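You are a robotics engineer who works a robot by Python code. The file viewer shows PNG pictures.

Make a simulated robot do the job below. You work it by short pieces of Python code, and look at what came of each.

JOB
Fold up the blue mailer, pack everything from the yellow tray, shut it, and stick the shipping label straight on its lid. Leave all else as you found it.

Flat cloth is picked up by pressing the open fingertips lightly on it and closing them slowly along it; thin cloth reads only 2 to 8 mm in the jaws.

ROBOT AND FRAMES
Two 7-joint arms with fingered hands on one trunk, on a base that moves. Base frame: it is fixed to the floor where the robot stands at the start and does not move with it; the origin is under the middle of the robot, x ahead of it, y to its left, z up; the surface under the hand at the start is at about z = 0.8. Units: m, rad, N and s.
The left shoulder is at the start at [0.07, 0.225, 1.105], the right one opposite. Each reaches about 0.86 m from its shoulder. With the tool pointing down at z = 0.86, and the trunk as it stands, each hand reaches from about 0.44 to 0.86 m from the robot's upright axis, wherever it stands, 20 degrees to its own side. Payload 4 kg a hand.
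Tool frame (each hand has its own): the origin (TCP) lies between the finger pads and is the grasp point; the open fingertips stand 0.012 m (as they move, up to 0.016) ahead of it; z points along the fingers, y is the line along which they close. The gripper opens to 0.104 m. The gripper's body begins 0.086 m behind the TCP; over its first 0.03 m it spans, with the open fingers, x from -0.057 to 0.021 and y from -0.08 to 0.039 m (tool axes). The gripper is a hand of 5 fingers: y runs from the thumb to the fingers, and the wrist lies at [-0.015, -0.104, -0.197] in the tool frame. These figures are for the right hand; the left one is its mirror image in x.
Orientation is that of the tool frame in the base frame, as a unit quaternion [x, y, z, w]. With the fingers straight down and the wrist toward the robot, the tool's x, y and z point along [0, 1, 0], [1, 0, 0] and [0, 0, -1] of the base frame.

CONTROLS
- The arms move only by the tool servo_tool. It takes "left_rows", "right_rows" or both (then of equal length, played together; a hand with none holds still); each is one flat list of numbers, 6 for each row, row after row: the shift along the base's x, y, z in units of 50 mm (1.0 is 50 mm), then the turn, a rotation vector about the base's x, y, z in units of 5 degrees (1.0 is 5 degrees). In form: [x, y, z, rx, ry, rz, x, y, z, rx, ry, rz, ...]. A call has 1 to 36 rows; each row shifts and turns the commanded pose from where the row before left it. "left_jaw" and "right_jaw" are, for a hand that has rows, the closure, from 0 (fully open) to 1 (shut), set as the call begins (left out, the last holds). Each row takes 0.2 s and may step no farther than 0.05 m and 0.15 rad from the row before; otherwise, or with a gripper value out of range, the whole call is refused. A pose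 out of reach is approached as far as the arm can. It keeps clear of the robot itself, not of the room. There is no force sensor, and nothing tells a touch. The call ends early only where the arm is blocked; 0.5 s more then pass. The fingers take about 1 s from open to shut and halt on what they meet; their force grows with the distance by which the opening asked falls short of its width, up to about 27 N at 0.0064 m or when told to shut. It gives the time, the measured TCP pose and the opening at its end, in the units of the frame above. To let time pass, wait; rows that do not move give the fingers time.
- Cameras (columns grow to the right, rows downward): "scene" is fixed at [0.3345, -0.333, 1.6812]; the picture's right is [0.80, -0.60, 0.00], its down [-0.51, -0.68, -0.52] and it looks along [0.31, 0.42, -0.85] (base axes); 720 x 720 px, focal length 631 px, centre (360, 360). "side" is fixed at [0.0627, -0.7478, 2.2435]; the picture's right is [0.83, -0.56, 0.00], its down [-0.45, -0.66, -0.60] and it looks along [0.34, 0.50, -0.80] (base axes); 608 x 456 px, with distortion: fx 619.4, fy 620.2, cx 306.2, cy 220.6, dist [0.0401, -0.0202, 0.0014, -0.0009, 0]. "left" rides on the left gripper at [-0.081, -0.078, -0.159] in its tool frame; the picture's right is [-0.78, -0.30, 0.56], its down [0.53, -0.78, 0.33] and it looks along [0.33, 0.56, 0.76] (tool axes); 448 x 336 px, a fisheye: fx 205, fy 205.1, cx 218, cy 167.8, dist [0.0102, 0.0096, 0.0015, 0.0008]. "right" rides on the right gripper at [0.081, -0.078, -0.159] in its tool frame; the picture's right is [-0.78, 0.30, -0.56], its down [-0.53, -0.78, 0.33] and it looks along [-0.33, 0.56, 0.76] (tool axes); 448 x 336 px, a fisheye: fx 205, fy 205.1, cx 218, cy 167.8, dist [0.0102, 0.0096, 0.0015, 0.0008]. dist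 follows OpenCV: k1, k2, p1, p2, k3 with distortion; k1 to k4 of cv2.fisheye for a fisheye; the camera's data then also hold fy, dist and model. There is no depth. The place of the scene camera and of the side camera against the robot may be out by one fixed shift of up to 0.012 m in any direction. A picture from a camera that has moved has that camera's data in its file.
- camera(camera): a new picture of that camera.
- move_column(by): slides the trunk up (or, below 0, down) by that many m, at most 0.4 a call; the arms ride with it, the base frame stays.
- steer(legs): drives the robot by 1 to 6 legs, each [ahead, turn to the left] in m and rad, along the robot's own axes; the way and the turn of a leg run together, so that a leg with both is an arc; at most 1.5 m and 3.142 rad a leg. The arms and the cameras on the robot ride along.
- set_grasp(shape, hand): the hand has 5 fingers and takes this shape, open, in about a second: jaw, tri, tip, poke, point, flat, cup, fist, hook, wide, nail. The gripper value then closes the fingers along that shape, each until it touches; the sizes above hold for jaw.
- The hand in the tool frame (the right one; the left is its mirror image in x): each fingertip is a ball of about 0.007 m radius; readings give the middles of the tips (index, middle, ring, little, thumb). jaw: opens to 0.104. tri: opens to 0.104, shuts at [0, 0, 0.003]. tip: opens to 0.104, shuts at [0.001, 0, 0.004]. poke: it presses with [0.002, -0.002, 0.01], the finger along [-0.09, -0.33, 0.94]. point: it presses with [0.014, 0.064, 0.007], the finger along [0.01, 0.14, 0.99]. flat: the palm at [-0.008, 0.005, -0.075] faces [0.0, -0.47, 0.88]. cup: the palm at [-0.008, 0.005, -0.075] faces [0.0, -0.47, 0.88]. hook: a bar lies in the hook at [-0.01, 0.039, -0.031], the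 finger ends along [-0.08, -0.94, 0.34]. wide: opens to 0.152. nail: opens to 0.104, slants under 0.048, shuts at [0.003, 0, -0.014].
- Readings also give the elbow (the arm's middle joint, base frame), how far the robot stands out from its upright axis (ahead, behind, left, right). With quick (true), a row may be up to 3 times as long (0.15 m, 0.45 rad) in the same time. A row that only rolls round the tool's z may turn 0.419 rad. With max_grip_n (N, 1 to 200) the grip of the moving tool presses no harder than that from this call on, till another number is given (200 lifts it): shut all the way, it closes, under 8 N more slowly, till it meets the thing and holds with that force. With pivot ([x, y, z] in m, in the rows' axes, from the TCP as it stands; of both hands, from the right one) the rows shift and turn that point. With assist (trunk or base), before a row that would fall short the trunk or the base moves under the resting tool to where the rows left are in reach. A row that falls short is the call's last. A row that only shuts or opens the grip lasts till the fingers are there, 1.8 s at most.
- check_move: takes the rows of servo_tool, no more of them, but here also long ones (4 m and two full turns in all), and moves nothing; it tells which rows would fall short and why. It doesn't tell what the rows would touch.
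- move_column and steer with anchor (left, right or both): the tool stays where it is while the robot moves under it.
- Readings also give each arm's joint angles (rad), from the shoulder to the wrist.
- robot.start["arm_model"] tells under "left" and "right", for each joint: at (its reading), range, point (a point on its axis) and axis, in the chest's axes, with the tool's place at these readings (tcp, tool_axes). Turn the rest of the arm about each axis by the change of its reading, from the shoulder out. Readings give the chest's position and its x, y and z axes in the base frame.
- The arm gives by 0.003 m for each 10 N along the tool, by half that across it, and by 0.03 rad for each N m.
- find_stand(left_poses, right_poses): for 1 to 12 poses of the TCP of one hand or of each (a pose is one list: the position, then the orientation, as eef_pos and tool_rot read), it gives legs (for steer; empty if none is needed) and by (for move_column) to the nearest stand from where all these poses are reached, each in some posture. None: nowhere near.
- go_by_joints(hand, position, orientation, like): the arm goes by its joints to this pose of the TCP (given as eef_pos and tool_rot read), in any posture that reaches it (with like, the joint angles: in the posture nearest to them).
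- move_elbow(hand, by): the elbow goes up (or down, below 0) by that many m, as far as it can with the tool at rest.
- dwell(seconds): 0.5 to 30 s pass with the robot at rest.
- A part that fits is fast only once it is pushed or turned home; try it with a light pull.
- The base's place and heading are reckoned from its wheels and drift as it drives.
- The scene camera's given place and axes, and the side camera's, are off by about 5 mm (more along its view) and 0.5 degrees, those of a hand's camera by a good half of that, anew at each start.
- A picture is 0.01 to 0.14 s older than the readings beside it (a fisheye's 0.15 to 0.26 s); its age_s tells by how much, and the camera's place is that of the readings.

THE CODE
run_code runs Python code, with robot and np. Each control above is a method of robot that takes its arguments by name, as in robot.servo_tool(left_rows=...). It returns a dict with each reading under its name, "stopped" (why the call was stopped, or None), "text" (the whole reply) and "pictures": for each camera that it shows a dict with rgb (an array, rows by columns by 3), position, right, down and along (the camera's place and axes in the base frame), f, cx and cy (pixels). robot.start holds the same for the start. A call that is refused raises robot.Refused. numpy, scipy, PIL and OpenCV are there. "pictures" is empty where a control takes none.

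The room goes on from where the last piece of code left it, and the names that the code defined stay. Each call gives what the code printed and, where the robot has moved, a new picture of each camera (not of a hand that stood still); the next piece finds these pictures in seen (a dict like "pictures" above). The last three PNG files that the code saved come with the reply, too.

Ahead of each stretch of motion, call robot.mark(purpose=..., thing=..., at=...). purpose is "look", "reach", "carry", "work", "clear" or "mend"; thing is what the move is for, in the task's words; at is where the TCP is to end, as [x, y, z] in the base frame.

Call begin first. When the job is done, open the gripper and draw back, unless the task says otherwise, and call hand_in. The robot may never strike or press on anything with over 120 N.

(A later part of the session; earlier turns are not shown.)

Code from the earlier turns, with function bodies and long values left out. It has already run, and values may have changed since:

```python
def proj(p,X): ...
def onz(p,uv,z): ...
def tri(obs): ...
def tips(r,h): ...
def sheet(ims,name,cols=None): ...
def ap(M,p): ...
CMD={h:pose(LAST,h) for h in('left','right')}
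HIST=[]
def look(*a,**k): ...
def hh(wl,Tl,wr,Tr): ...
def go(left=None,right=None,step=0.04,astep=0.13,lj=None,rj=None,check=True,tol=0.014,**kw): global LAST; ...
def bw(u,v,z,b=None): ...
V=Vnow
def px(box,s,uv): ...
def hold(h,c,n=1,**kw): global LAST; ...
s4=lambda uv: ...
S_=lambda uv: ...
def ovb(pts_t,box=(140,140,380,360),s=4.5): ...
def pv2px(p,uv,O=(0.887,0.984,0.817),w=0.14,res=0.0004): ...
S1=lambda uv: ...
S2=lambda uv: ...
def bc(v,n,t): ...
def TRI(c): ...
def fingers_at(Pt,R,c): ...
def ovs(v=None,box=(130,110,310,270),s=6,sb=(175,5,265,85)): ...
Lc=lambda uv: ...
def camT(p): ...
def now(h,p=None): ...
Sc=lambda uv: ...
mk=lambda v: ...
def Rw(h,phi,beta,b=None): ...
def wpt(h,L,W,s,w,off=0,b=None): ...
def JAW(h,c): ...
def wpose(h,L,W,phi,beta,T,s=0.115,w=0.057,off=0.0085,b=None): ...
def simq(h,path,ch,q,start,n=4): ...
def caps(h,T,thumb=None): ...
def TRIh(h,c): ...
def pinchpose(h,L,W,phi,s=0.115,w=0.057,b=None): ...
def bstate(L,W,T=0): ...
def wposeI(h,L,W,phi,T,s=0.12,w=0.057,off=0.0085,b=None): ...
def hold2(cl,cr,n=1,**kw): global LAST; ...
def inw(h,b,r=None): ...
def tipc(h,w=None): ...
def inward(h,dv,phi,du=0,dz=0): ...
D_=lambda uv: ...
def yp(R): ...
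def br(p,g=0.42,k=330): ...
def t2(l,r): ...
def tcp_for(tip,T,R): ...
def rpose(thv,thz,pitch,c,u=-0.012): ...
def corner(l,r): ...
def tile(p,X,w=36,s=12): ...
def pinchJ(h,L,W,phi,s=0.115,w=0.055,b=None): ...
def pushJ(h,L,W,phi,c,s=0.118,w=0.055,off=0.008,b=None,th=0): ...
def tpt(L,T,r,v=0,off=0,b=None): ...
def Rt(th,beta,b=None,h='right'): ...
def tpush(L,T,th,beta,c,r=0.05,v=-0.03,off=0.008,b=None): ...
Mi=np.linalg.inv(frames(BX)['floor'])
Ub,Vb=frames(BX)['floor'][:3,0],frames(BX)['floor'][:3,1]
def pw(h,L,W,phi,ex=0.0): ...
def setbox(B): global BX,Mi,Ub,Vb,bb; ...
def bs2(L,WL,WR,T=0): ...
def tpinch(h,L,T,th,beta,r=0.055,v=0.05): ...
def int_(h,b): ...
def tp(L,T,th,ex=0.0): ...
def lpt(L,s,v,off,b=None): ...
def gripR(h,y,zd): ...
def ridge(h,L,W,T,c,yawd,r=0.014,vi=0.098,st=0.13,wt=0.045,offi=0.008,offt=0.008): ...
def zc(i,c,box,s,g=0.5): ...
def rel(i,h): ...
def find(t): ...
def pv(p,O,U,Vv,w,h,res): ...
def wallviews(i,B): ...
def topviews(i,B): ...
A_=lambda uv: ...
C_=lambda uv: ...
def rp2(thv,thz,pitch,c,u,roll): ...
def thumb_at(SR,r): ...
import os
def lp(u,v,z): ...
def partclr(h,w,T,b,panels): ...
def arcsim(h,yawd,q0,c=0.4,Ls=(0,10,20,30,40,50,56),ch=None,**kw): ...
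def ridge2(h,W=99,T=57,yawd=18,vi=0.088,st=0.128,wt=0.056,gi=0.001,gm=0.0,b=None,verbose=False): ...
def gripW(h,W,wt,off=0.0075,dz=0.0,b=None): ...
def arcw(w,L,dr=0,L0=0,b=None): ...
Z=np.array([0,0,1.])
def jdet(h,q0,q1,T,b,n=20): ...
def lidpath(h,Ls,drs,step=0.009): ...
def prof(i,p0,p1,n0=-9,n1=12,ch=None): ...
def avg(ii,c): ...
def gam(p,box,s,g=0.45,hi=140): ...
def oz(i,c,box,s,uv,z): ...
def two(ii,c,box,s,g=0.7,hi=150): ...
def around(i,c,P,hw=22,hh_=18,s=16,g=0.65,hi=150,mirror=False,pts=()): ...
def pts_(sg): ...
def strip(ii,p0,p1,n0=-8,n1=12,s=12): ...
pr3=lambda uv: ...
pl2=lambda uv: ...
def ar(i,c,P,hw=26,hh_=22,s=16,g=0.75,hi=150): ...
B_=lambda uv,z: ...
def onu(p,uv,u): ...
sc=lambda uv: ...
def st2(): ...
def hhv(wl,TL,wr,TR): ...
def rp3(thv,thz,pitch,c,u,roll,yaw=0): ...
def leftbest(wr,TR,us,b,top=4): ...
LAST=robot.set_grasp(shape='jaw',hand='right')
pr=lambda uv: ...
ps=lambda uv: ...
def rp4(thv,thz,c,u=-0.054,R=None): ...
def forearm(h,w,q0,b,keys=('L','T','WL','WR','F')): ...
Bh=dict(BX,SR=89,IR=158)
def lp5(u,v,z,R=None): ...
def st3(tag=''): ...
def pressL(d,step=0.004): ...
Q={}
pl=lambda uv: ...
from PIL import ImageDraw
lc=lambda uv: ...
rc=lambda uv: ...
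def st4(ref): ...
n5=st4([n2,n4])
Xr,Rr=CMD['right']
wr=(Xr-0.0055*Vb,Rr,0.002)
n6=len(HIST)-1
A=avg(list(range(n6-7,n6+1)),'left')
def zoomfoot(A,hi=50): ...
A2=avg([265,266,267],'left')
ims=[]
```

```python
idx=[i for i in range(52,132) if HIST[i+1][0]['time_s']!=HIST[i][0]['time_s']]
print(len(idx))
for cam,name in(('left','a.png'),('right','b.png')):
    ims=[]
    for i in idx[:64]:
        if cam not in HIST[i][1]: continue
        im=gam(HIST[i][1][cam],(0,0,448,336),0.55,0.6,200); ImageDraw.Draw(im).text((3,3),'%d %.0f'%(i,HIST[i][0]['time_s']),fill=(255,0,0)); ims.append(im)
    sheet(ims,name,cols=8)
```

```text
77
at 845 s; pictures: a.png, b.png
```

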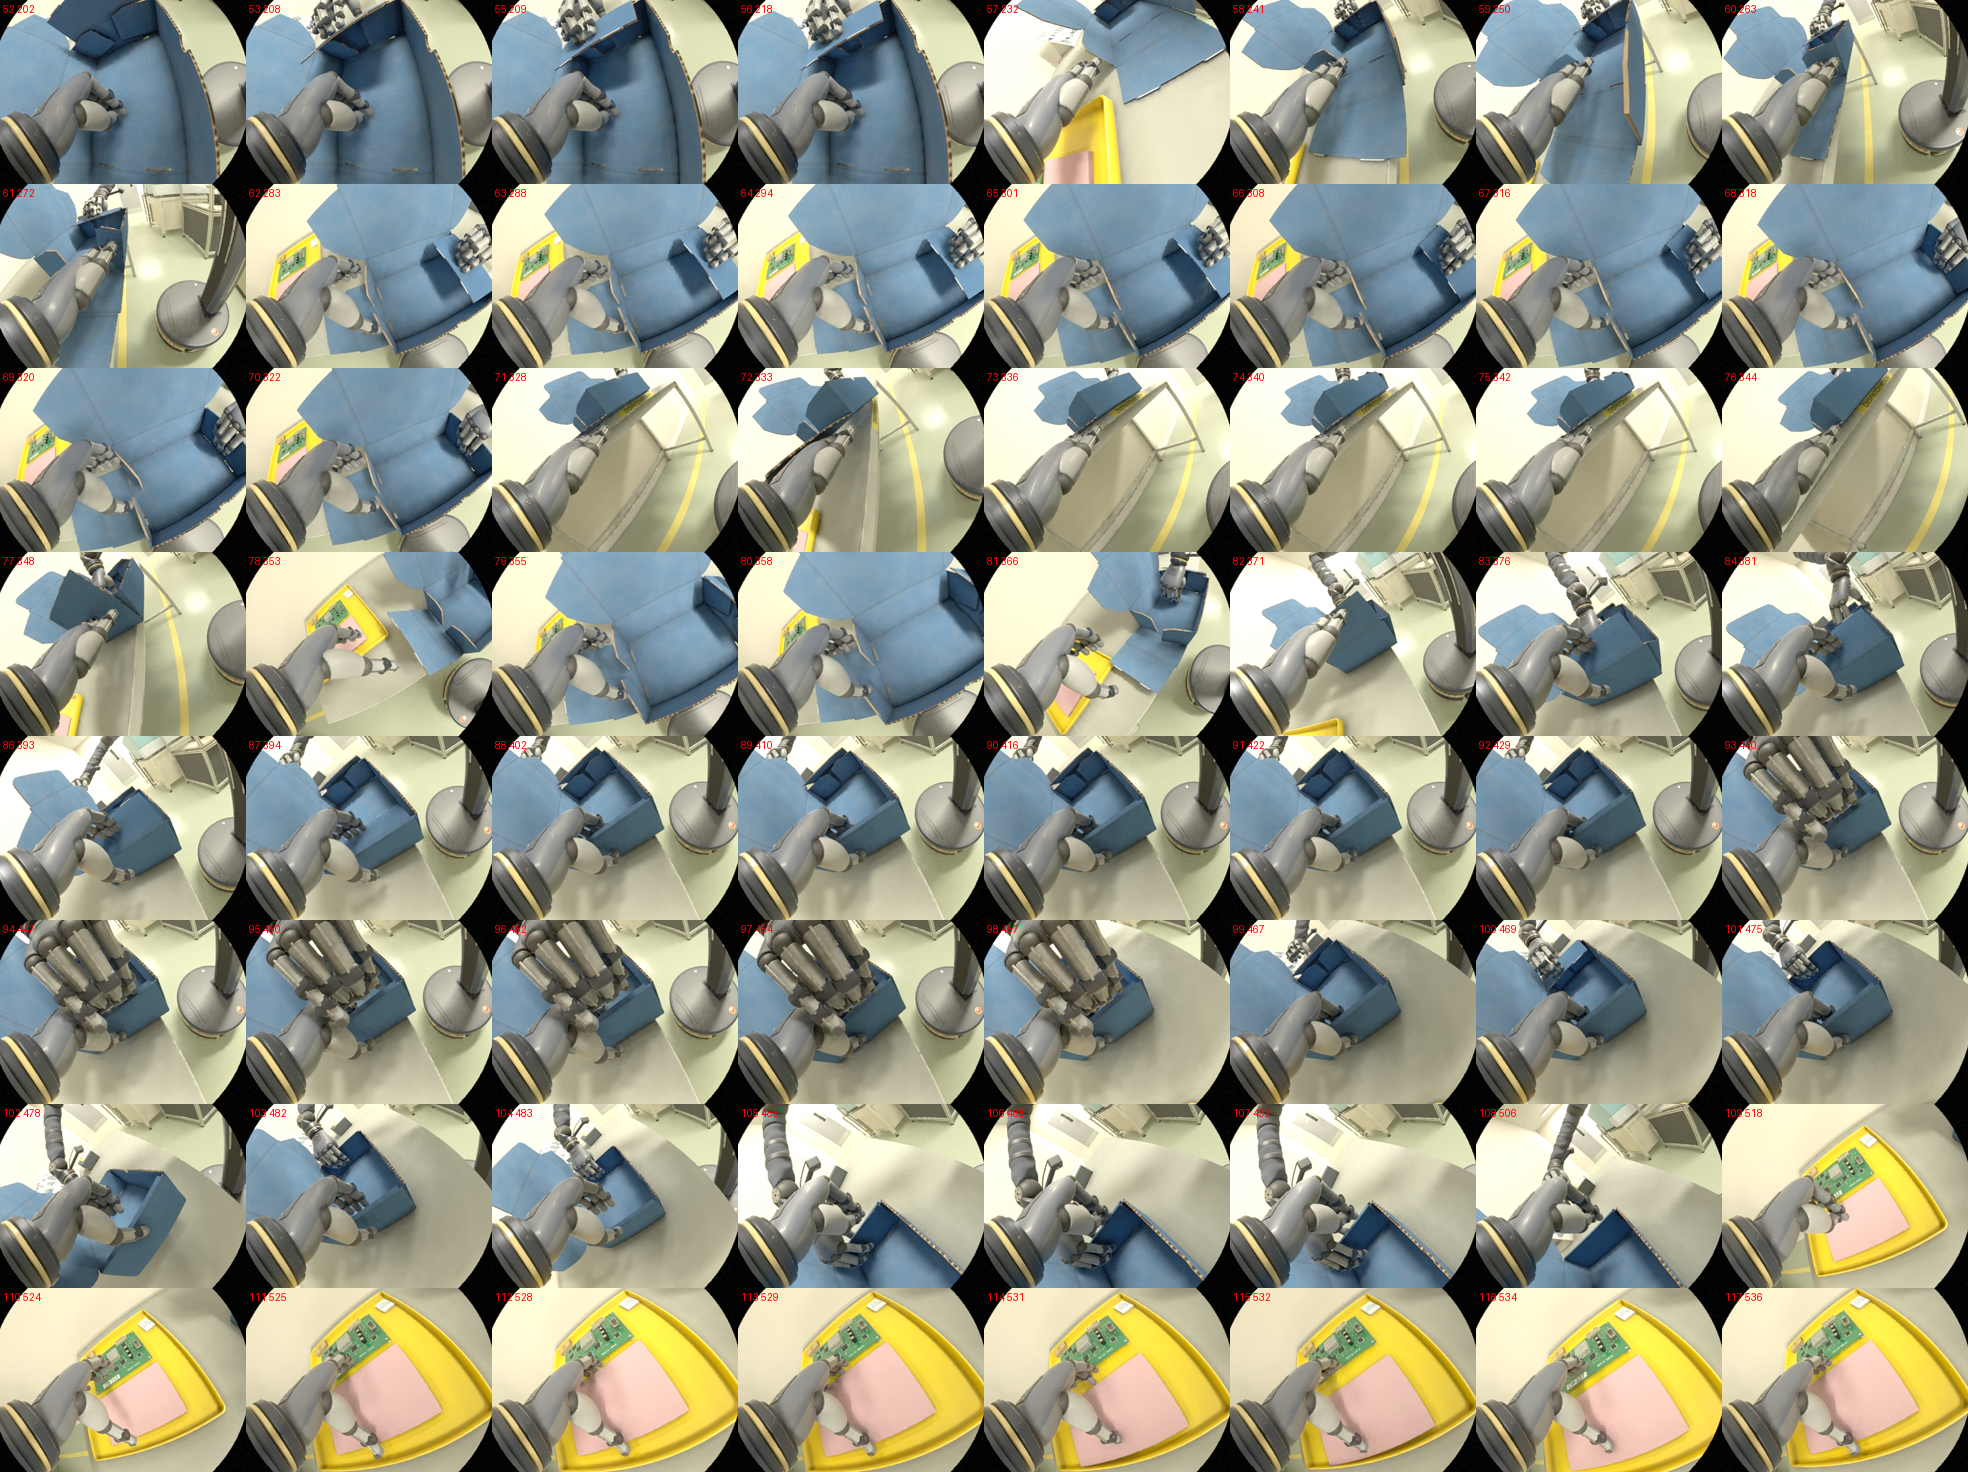

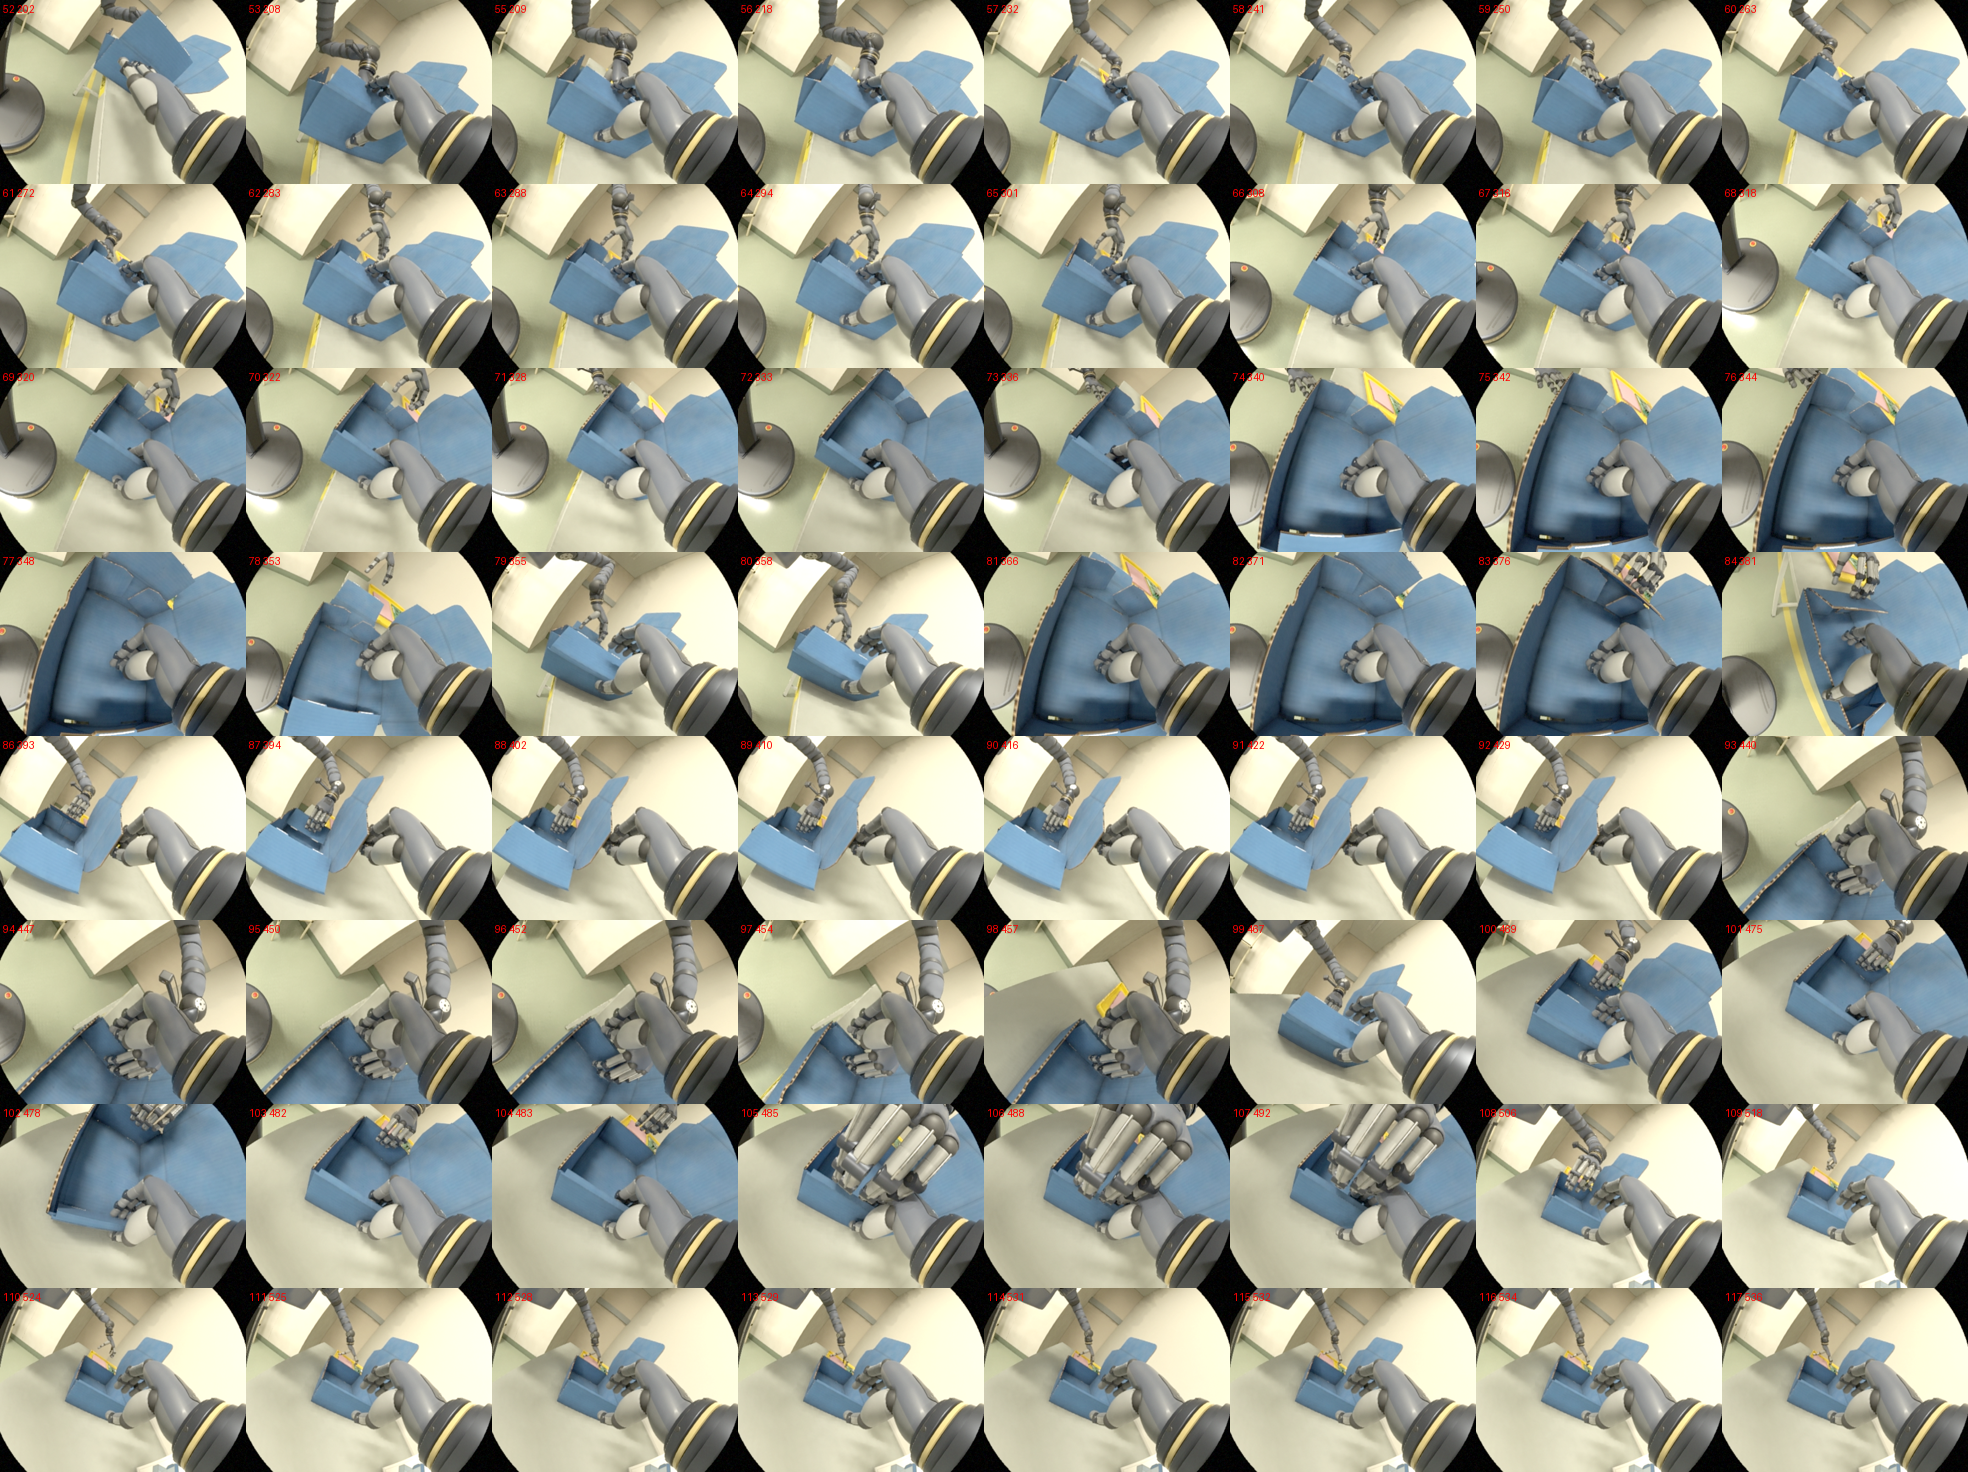

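```python
ims=[gam(HIST[77][1]['right'],(70,270,230,336),6,0.6,220),gam(HIST[83][1]['right'],(70,270,230,336),6,0.5,160),
gam(HIST[58][1]['left'],(140,255,300,321),6,0.8,255),gam(HIST[52][1]['left'],(160,270,320,336),6,0.7,160),
gam(HIST[102][1]['right'],(80,165,240,231),6,0.55,130),gam(HIST[108][1]['left'],(140,225,300,291),6,0.55,130)]
sheet(ims,'a.png',cols=2)
ims=[gam(HIST[95][1]['right'],(130,170,290,300),6,0.55,130),gam(HIST[106][1]['left'],(170,170,330,300),6,0.55,130),
gam(HIST[104][1]['right'],(140,20,300,150),6,0.55,130),gam(avg([229,230],'left'),(180,230,340,336),6,0.55,110)]
sheet(ims,'b.png',cols=2)
```

```text
at 845 s; pictures: a.png, b.png
```

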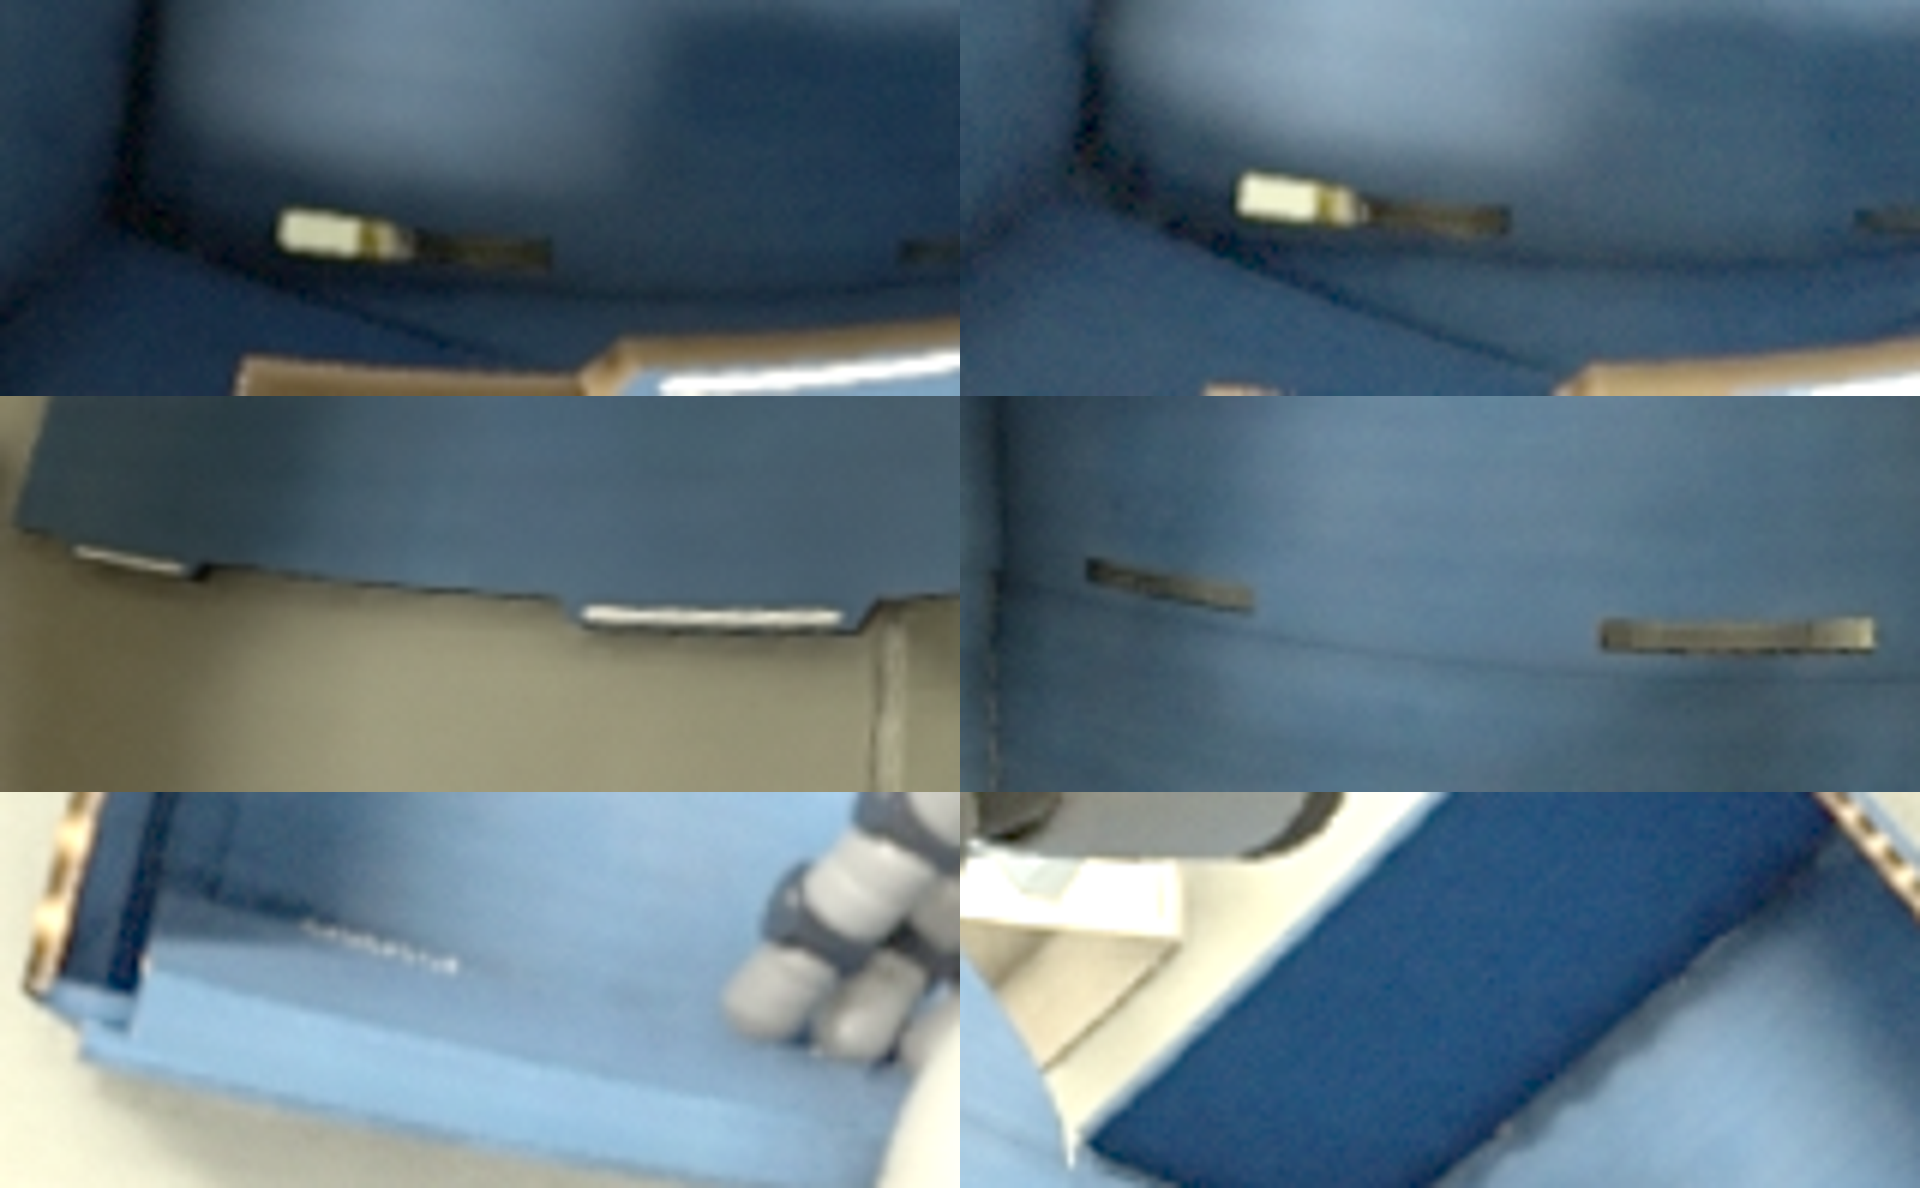

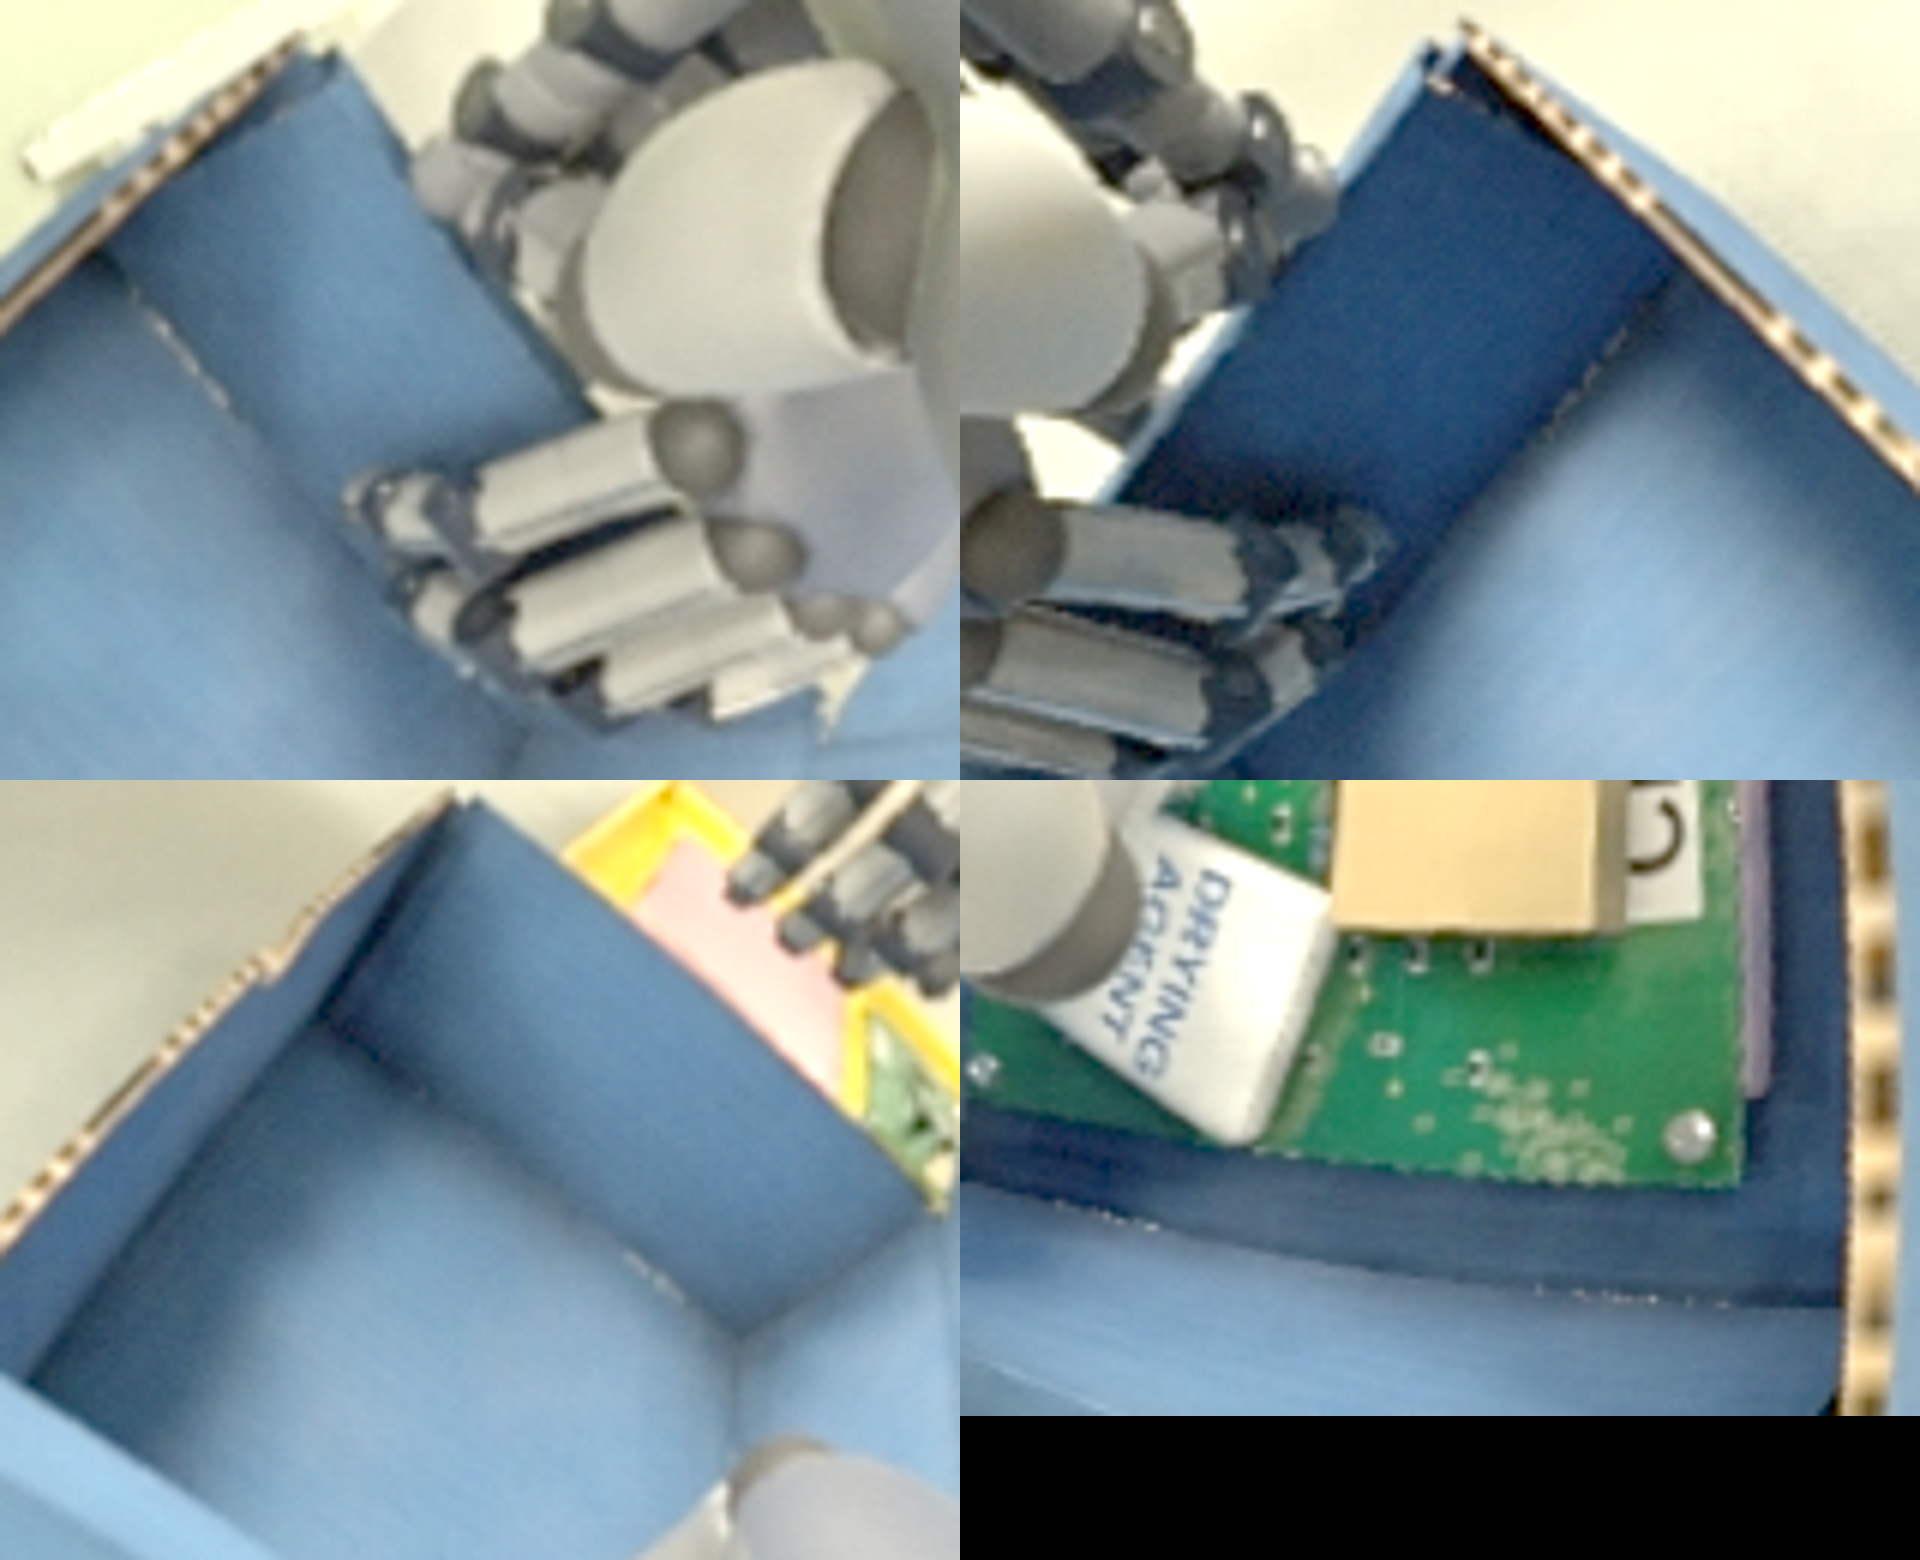

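```python
look(Bh); look(Bh); n6=len(HIST)-1
print(LAST['time_s'],np.round(ap(Mi,tips(LAST,'right')),4))
gam(avg([n6-1,n6],'left'),(325,170,375,220),18,0.6,140).save('a.png'); gam(avg([n6-1,n6],'right'),(205,130,255,180),18,0.6,130).save('b.png')
gam(avg([n6-1,n6],'left'),(190,180,260,240),14,0.6,140).save('c.png')
```

```text
845.4 [[-0.06   -0.106   0.0325]
 [-0.0434 -0.1067  0.0349]
 [-0.0271 -0.1073  0.0413]
 [-0.0144 -0.105   0.0557]
 [-0.0547 -0.1264  0.0333]]
at 845 s; pictures: a.png, b.png, c.png
```

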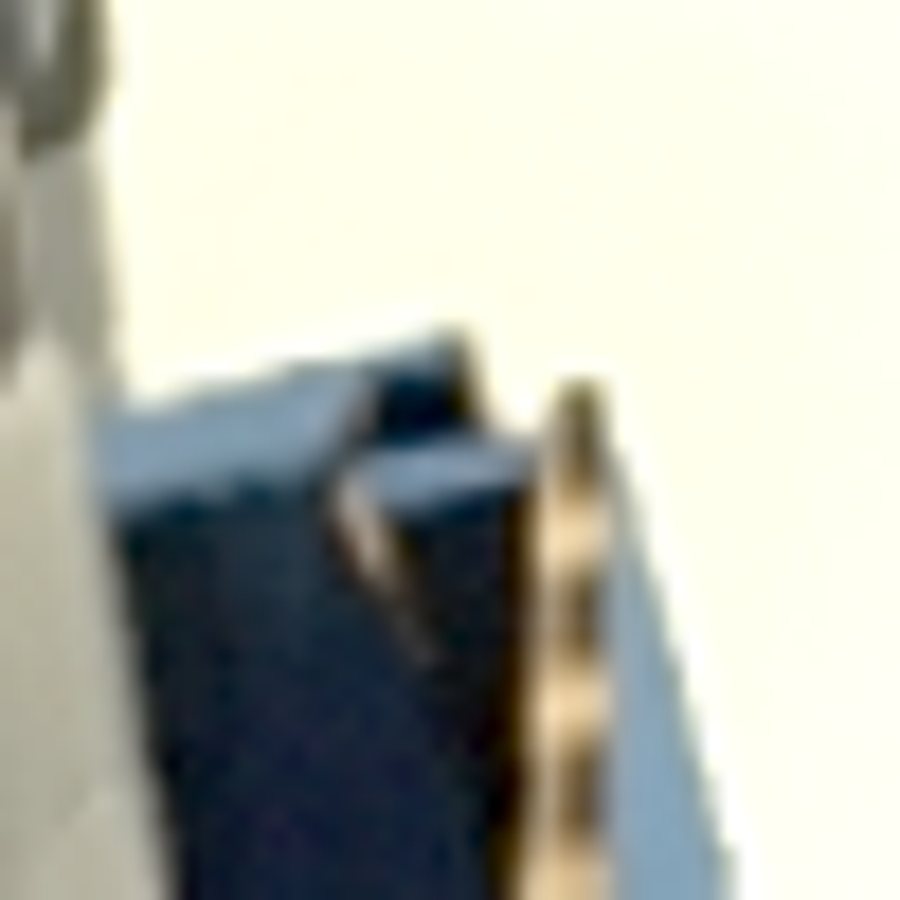

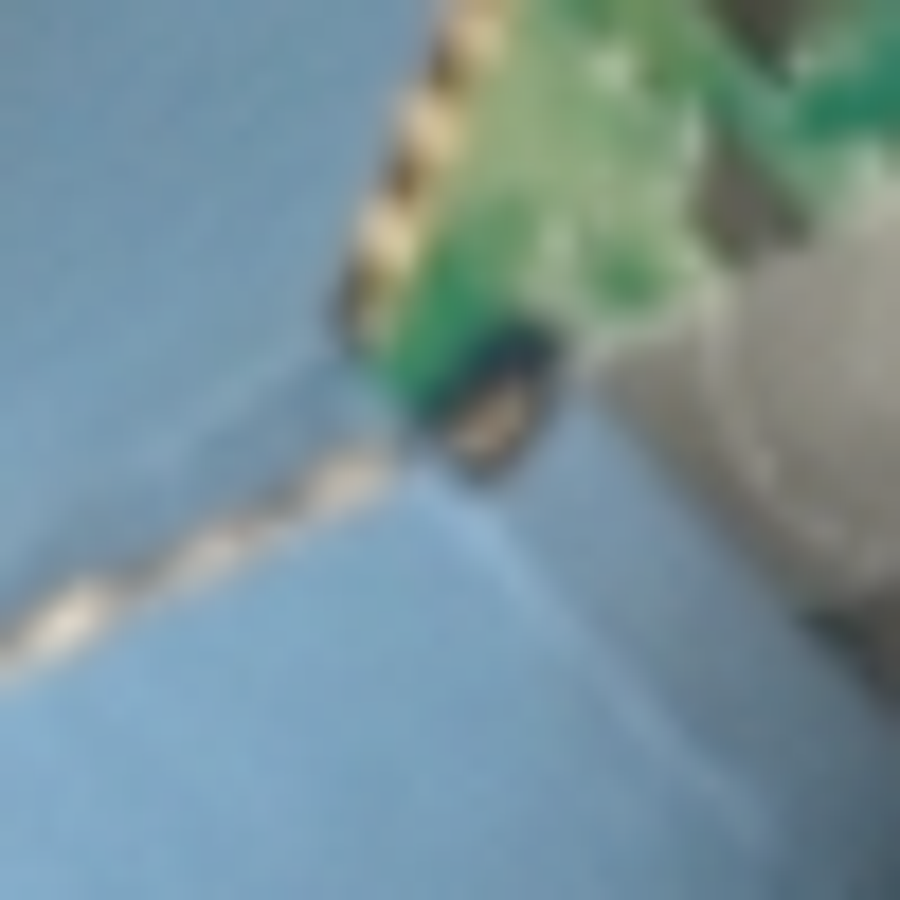

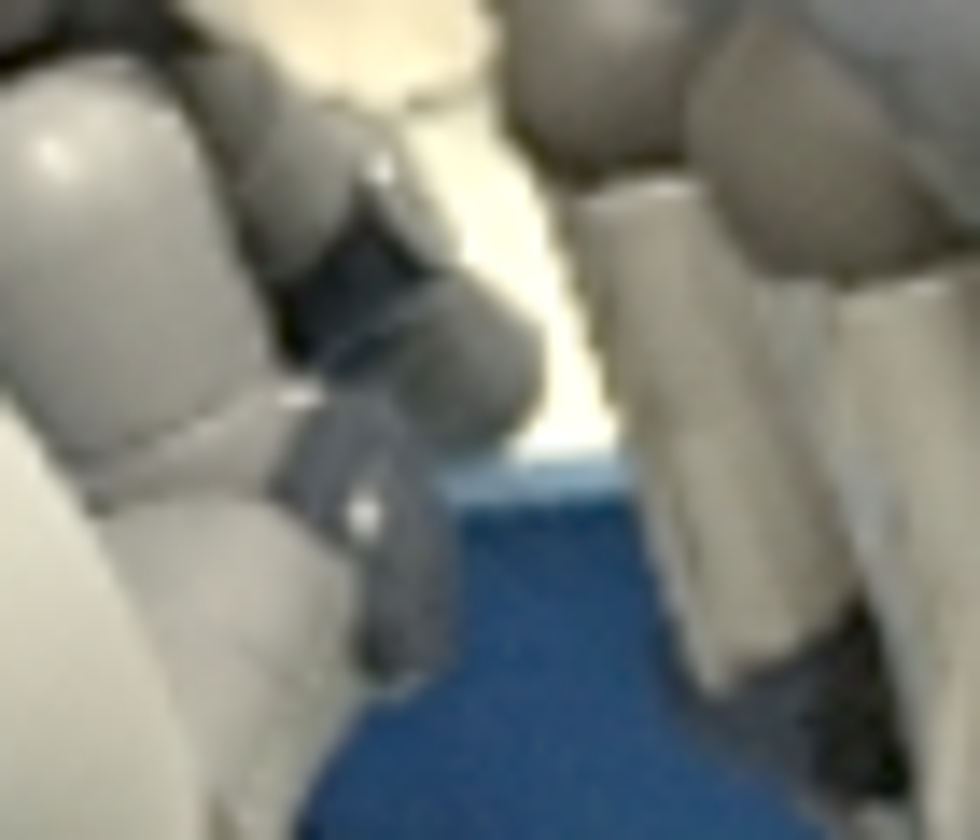

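```python
lc=lambda uv:(V['left'],px((325,170),18,uv)); rc=lambda uv:(V['right'],px((205,130),18,uv))
for nm,o in(('inner',[lc((322,480)),rc((572,360))]),('outer',[lc((458,325)),rc((400,462))]),('F',[lc((578,380)),rc((350,345))])):
    X,e=tri(o); Q[nm]=ap(Mi,X); print(nm,np.round(Q[nm],4),np.round(e,1).tolist())
te=ap(Mi,onz(V['left'],px((190,180),14,(520,507)),0.801+Q['inner'][2])); print('top',np.round(te,4))
Xn,Rn=now('left'); T=np.array(LAST['left_fingertips']); print('tip now',np.round(ap(Mi,Xn+Rn@T[0]),4),(proj(V['left'],Xn+Rn@T[0])+0.5-np.array([190,180]))*14)
X,R=CMD['left']; t0=ap(Mi,X+R@T[0]); print('tip cmd',np.round(t0,4))
print(np.round(ap(Mi,onz(V['right'],(167,186.5),0.801)),4))
```

```text
inner [-0.0872 -0.1065  0.0908] [[0.5, 0.1], [0.4, 0.2]]
outer [-0.0918 -0.1153  0.0879] [[0.6, 0.1], [0.5, 0.3]]
F [-0.0959 -0.1116  0.0873] [[0.2, 0.0], [0.1, 0.1]]
top [ 0.0221 -0.1127  0.0908]
tip now [ 0.0187 -0.1149  0.1014] [470.3578 374.5136]
tip cmd [ 0.0193 -0.1178  0.1011]
[-0.0894 -0.112   0.    ]
at 845 s; pictures: none, as the robot has not moved
```

```python
Xc=X+0.003*Vb+((0.0890+0.007)-0.1014)*Z
print(hh((Xc-0.005*Z,R),T,now('right'),np.array(LAST['right_fingertips'])))
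Xr,Rr=CMD['right']
robot.mark(purpose='mend',thing='top of the right side wall (seat its tabs)',at=[float(x) for x in Xc-0.014*Z])
go(left=[(Xc+0.002*Z,R,0.006),(Xc-0.014*Z+0.001*Vb,R,0.004)],right=[(Xr,Rr),(Xr-0.002*Z,Rr)],check=False,tol=0.03)
def st5(ref,k=4):
    for _ in range(k+1): look(Bh)
    n=len(HIST)-1
    Xn,Rn=now('left'); T=np.array(LAST['left_fingertips'])
    print('tip',np.round(ap(Mi,Xn+Rn@T[0]),4),T[0],'defl',np.round(Mi[:3,:3]@(Xn-CMD['left'][0])*1e3,1),'pinch',np.round(np.array(LAST['right_fingertips'])[[0,1,4],1],4),n)
    ims=[];im2=[]
    for i in list(ref)+[n]:
        A=avg([i-1,i],'left')
        def cr(P,w,h,s,g,hi):
            c=proj(A,P); return gam(A,(int(c[0]-w),int(c[1]-h),int(c[0]+w),int(c[1]+h)),s,g,hi)
        ims.append(cr(bw(-0.088,-0.108,0.801+0.085),16,18,15,0.6,140))
        im2+= [cr(bw(0.05,-0.108,0.803),30,12,16,0.8,50),cr(bw(-0.05,-0.102,0.803),30,12,16,0.8,50)]
    sheet(ims,'a.png'); sheet(im2,'b.png',cols=2)
    if os.path.exists('c.png'): os.remove('c.png')
    return n
n7=st5([n6])
```

```text
tht-palm 9
left t 847.8 pos [0.6047 0.2956 0.8945] err mm [-0.1  0.9  8.8] deg [-0.4 -0.5 -0.3] gap 0.0 q [0.913, 0.595, -1.82, 1.761, -1.054, -0.374, 2.037] el [0.4744, 0.7503, 1.1319]
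right t 847.8 pos [0.53   0.2832 0.8331] err mm [0.6 0.  0. ] deg [-0.   0.   0.3] gap 0.0136 q [1.391, 0.62, -2.384, 1.852, -0.031, -0.024, 0.86] el [0.4861, -0.0485, 1.2451]
tip [ 0.0187 -0.1131  0.0899] [-0.002   0.001   0.0036] defl [-1.5  2.6  7.5] pinch [ 0.0154  0.0134 -0.0048] 290
at 848 s; pictures: scene, left, side, a.png, b.png
```

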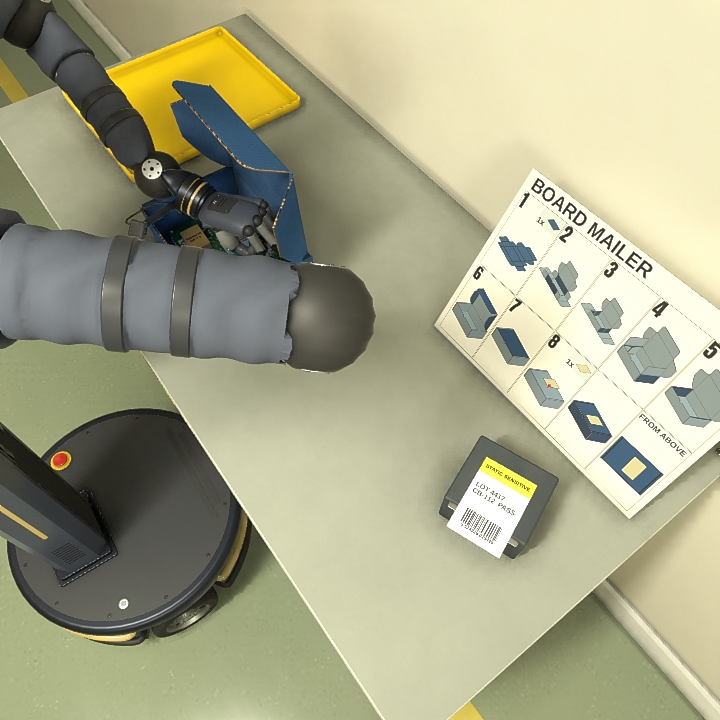

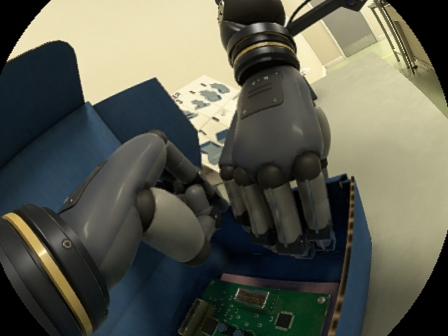

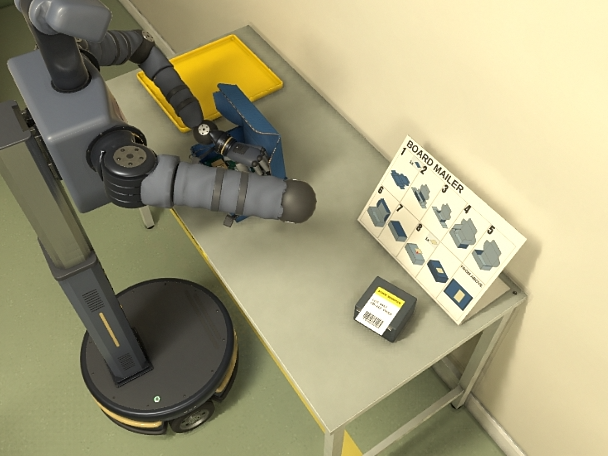

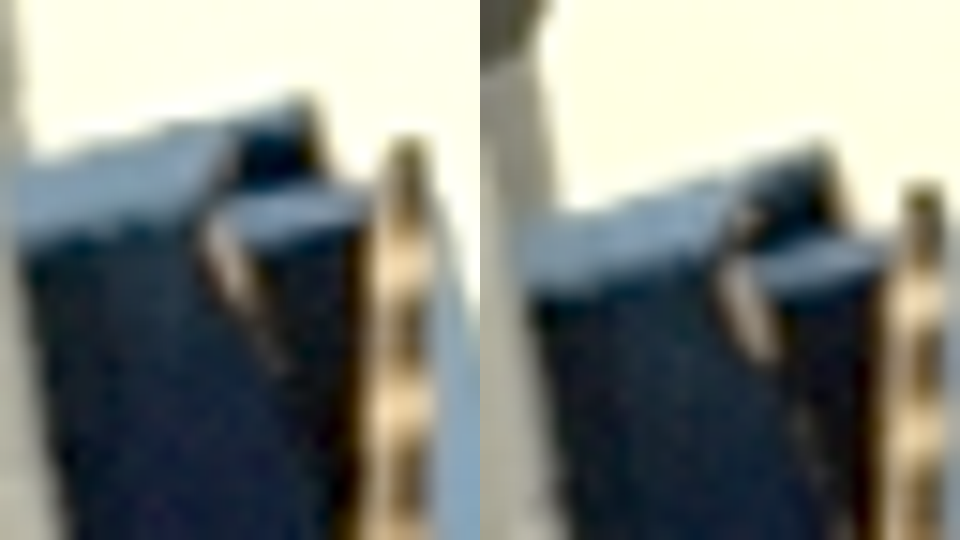

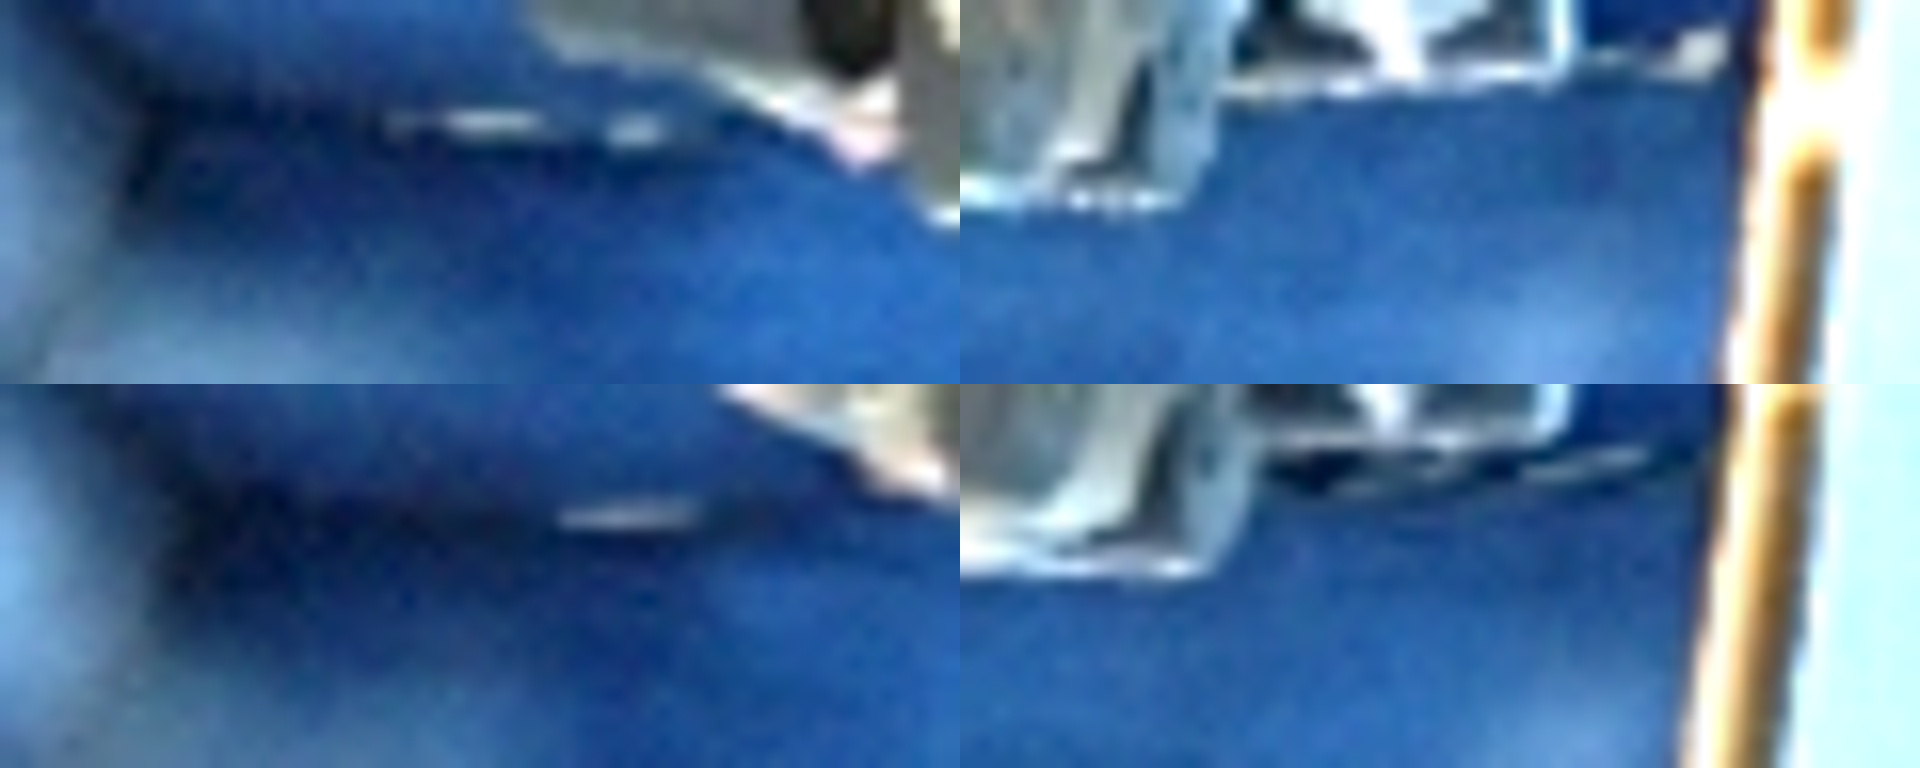

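```python
Xr,Rr=CMD['right']; X,R=CMD['left']
go(right=[(Xr+0.002*Vb,Rr,0.001)],left=[(X-0.003*Z+0.0005*Vb,R)],rj=0.76,max_grip_n=200,check=False,tol=0.03)
hold('right',0.76,1)
n8=st5([n7])
```

```text
left t 849.4 pos [0.6039 0.2954 0.8911] err mm [-0.9  0.2  8.4] deg [-0.6 -0.6 -0.1] gap 0.0 q [0.899, 0.597, -1.806, 1.752, -1.084, -0.367, 2.054] el [0.4753, 0.7559, 1.1321]
right t 849.4 pos [0.5299 0.2849 0.8326] err mm [ 0.6 -0.3 -0.5] deg [ 0.1 -0.1  0.3] gap 0.0228 q [1.389, 0.616, -2.382, 1.85, -0.03, -0.026, 0.86] el [0.486, -0.0526, 1.2441]
t 849.8 None [0.5298, 0.2849, 0.8326] 0.0228 [[0.005, 0.0188, 0.0047], [-0.0102, 0.0191, 0.0037], [-0.0278, 0.02, -0.0001], [-0.042, 0.022, -0.013], [0.0004, -0.0199, 0.0034]]
tip [ 0.0195 -0.1122  0.0892] [-0.002   0.001   0.0036] defl [-0.7  3.   9.8] pinch [ 0.0188  0.0191 -0.0199] 295
at 850 s; pictures: scene, right, side, a.png, b.png
```

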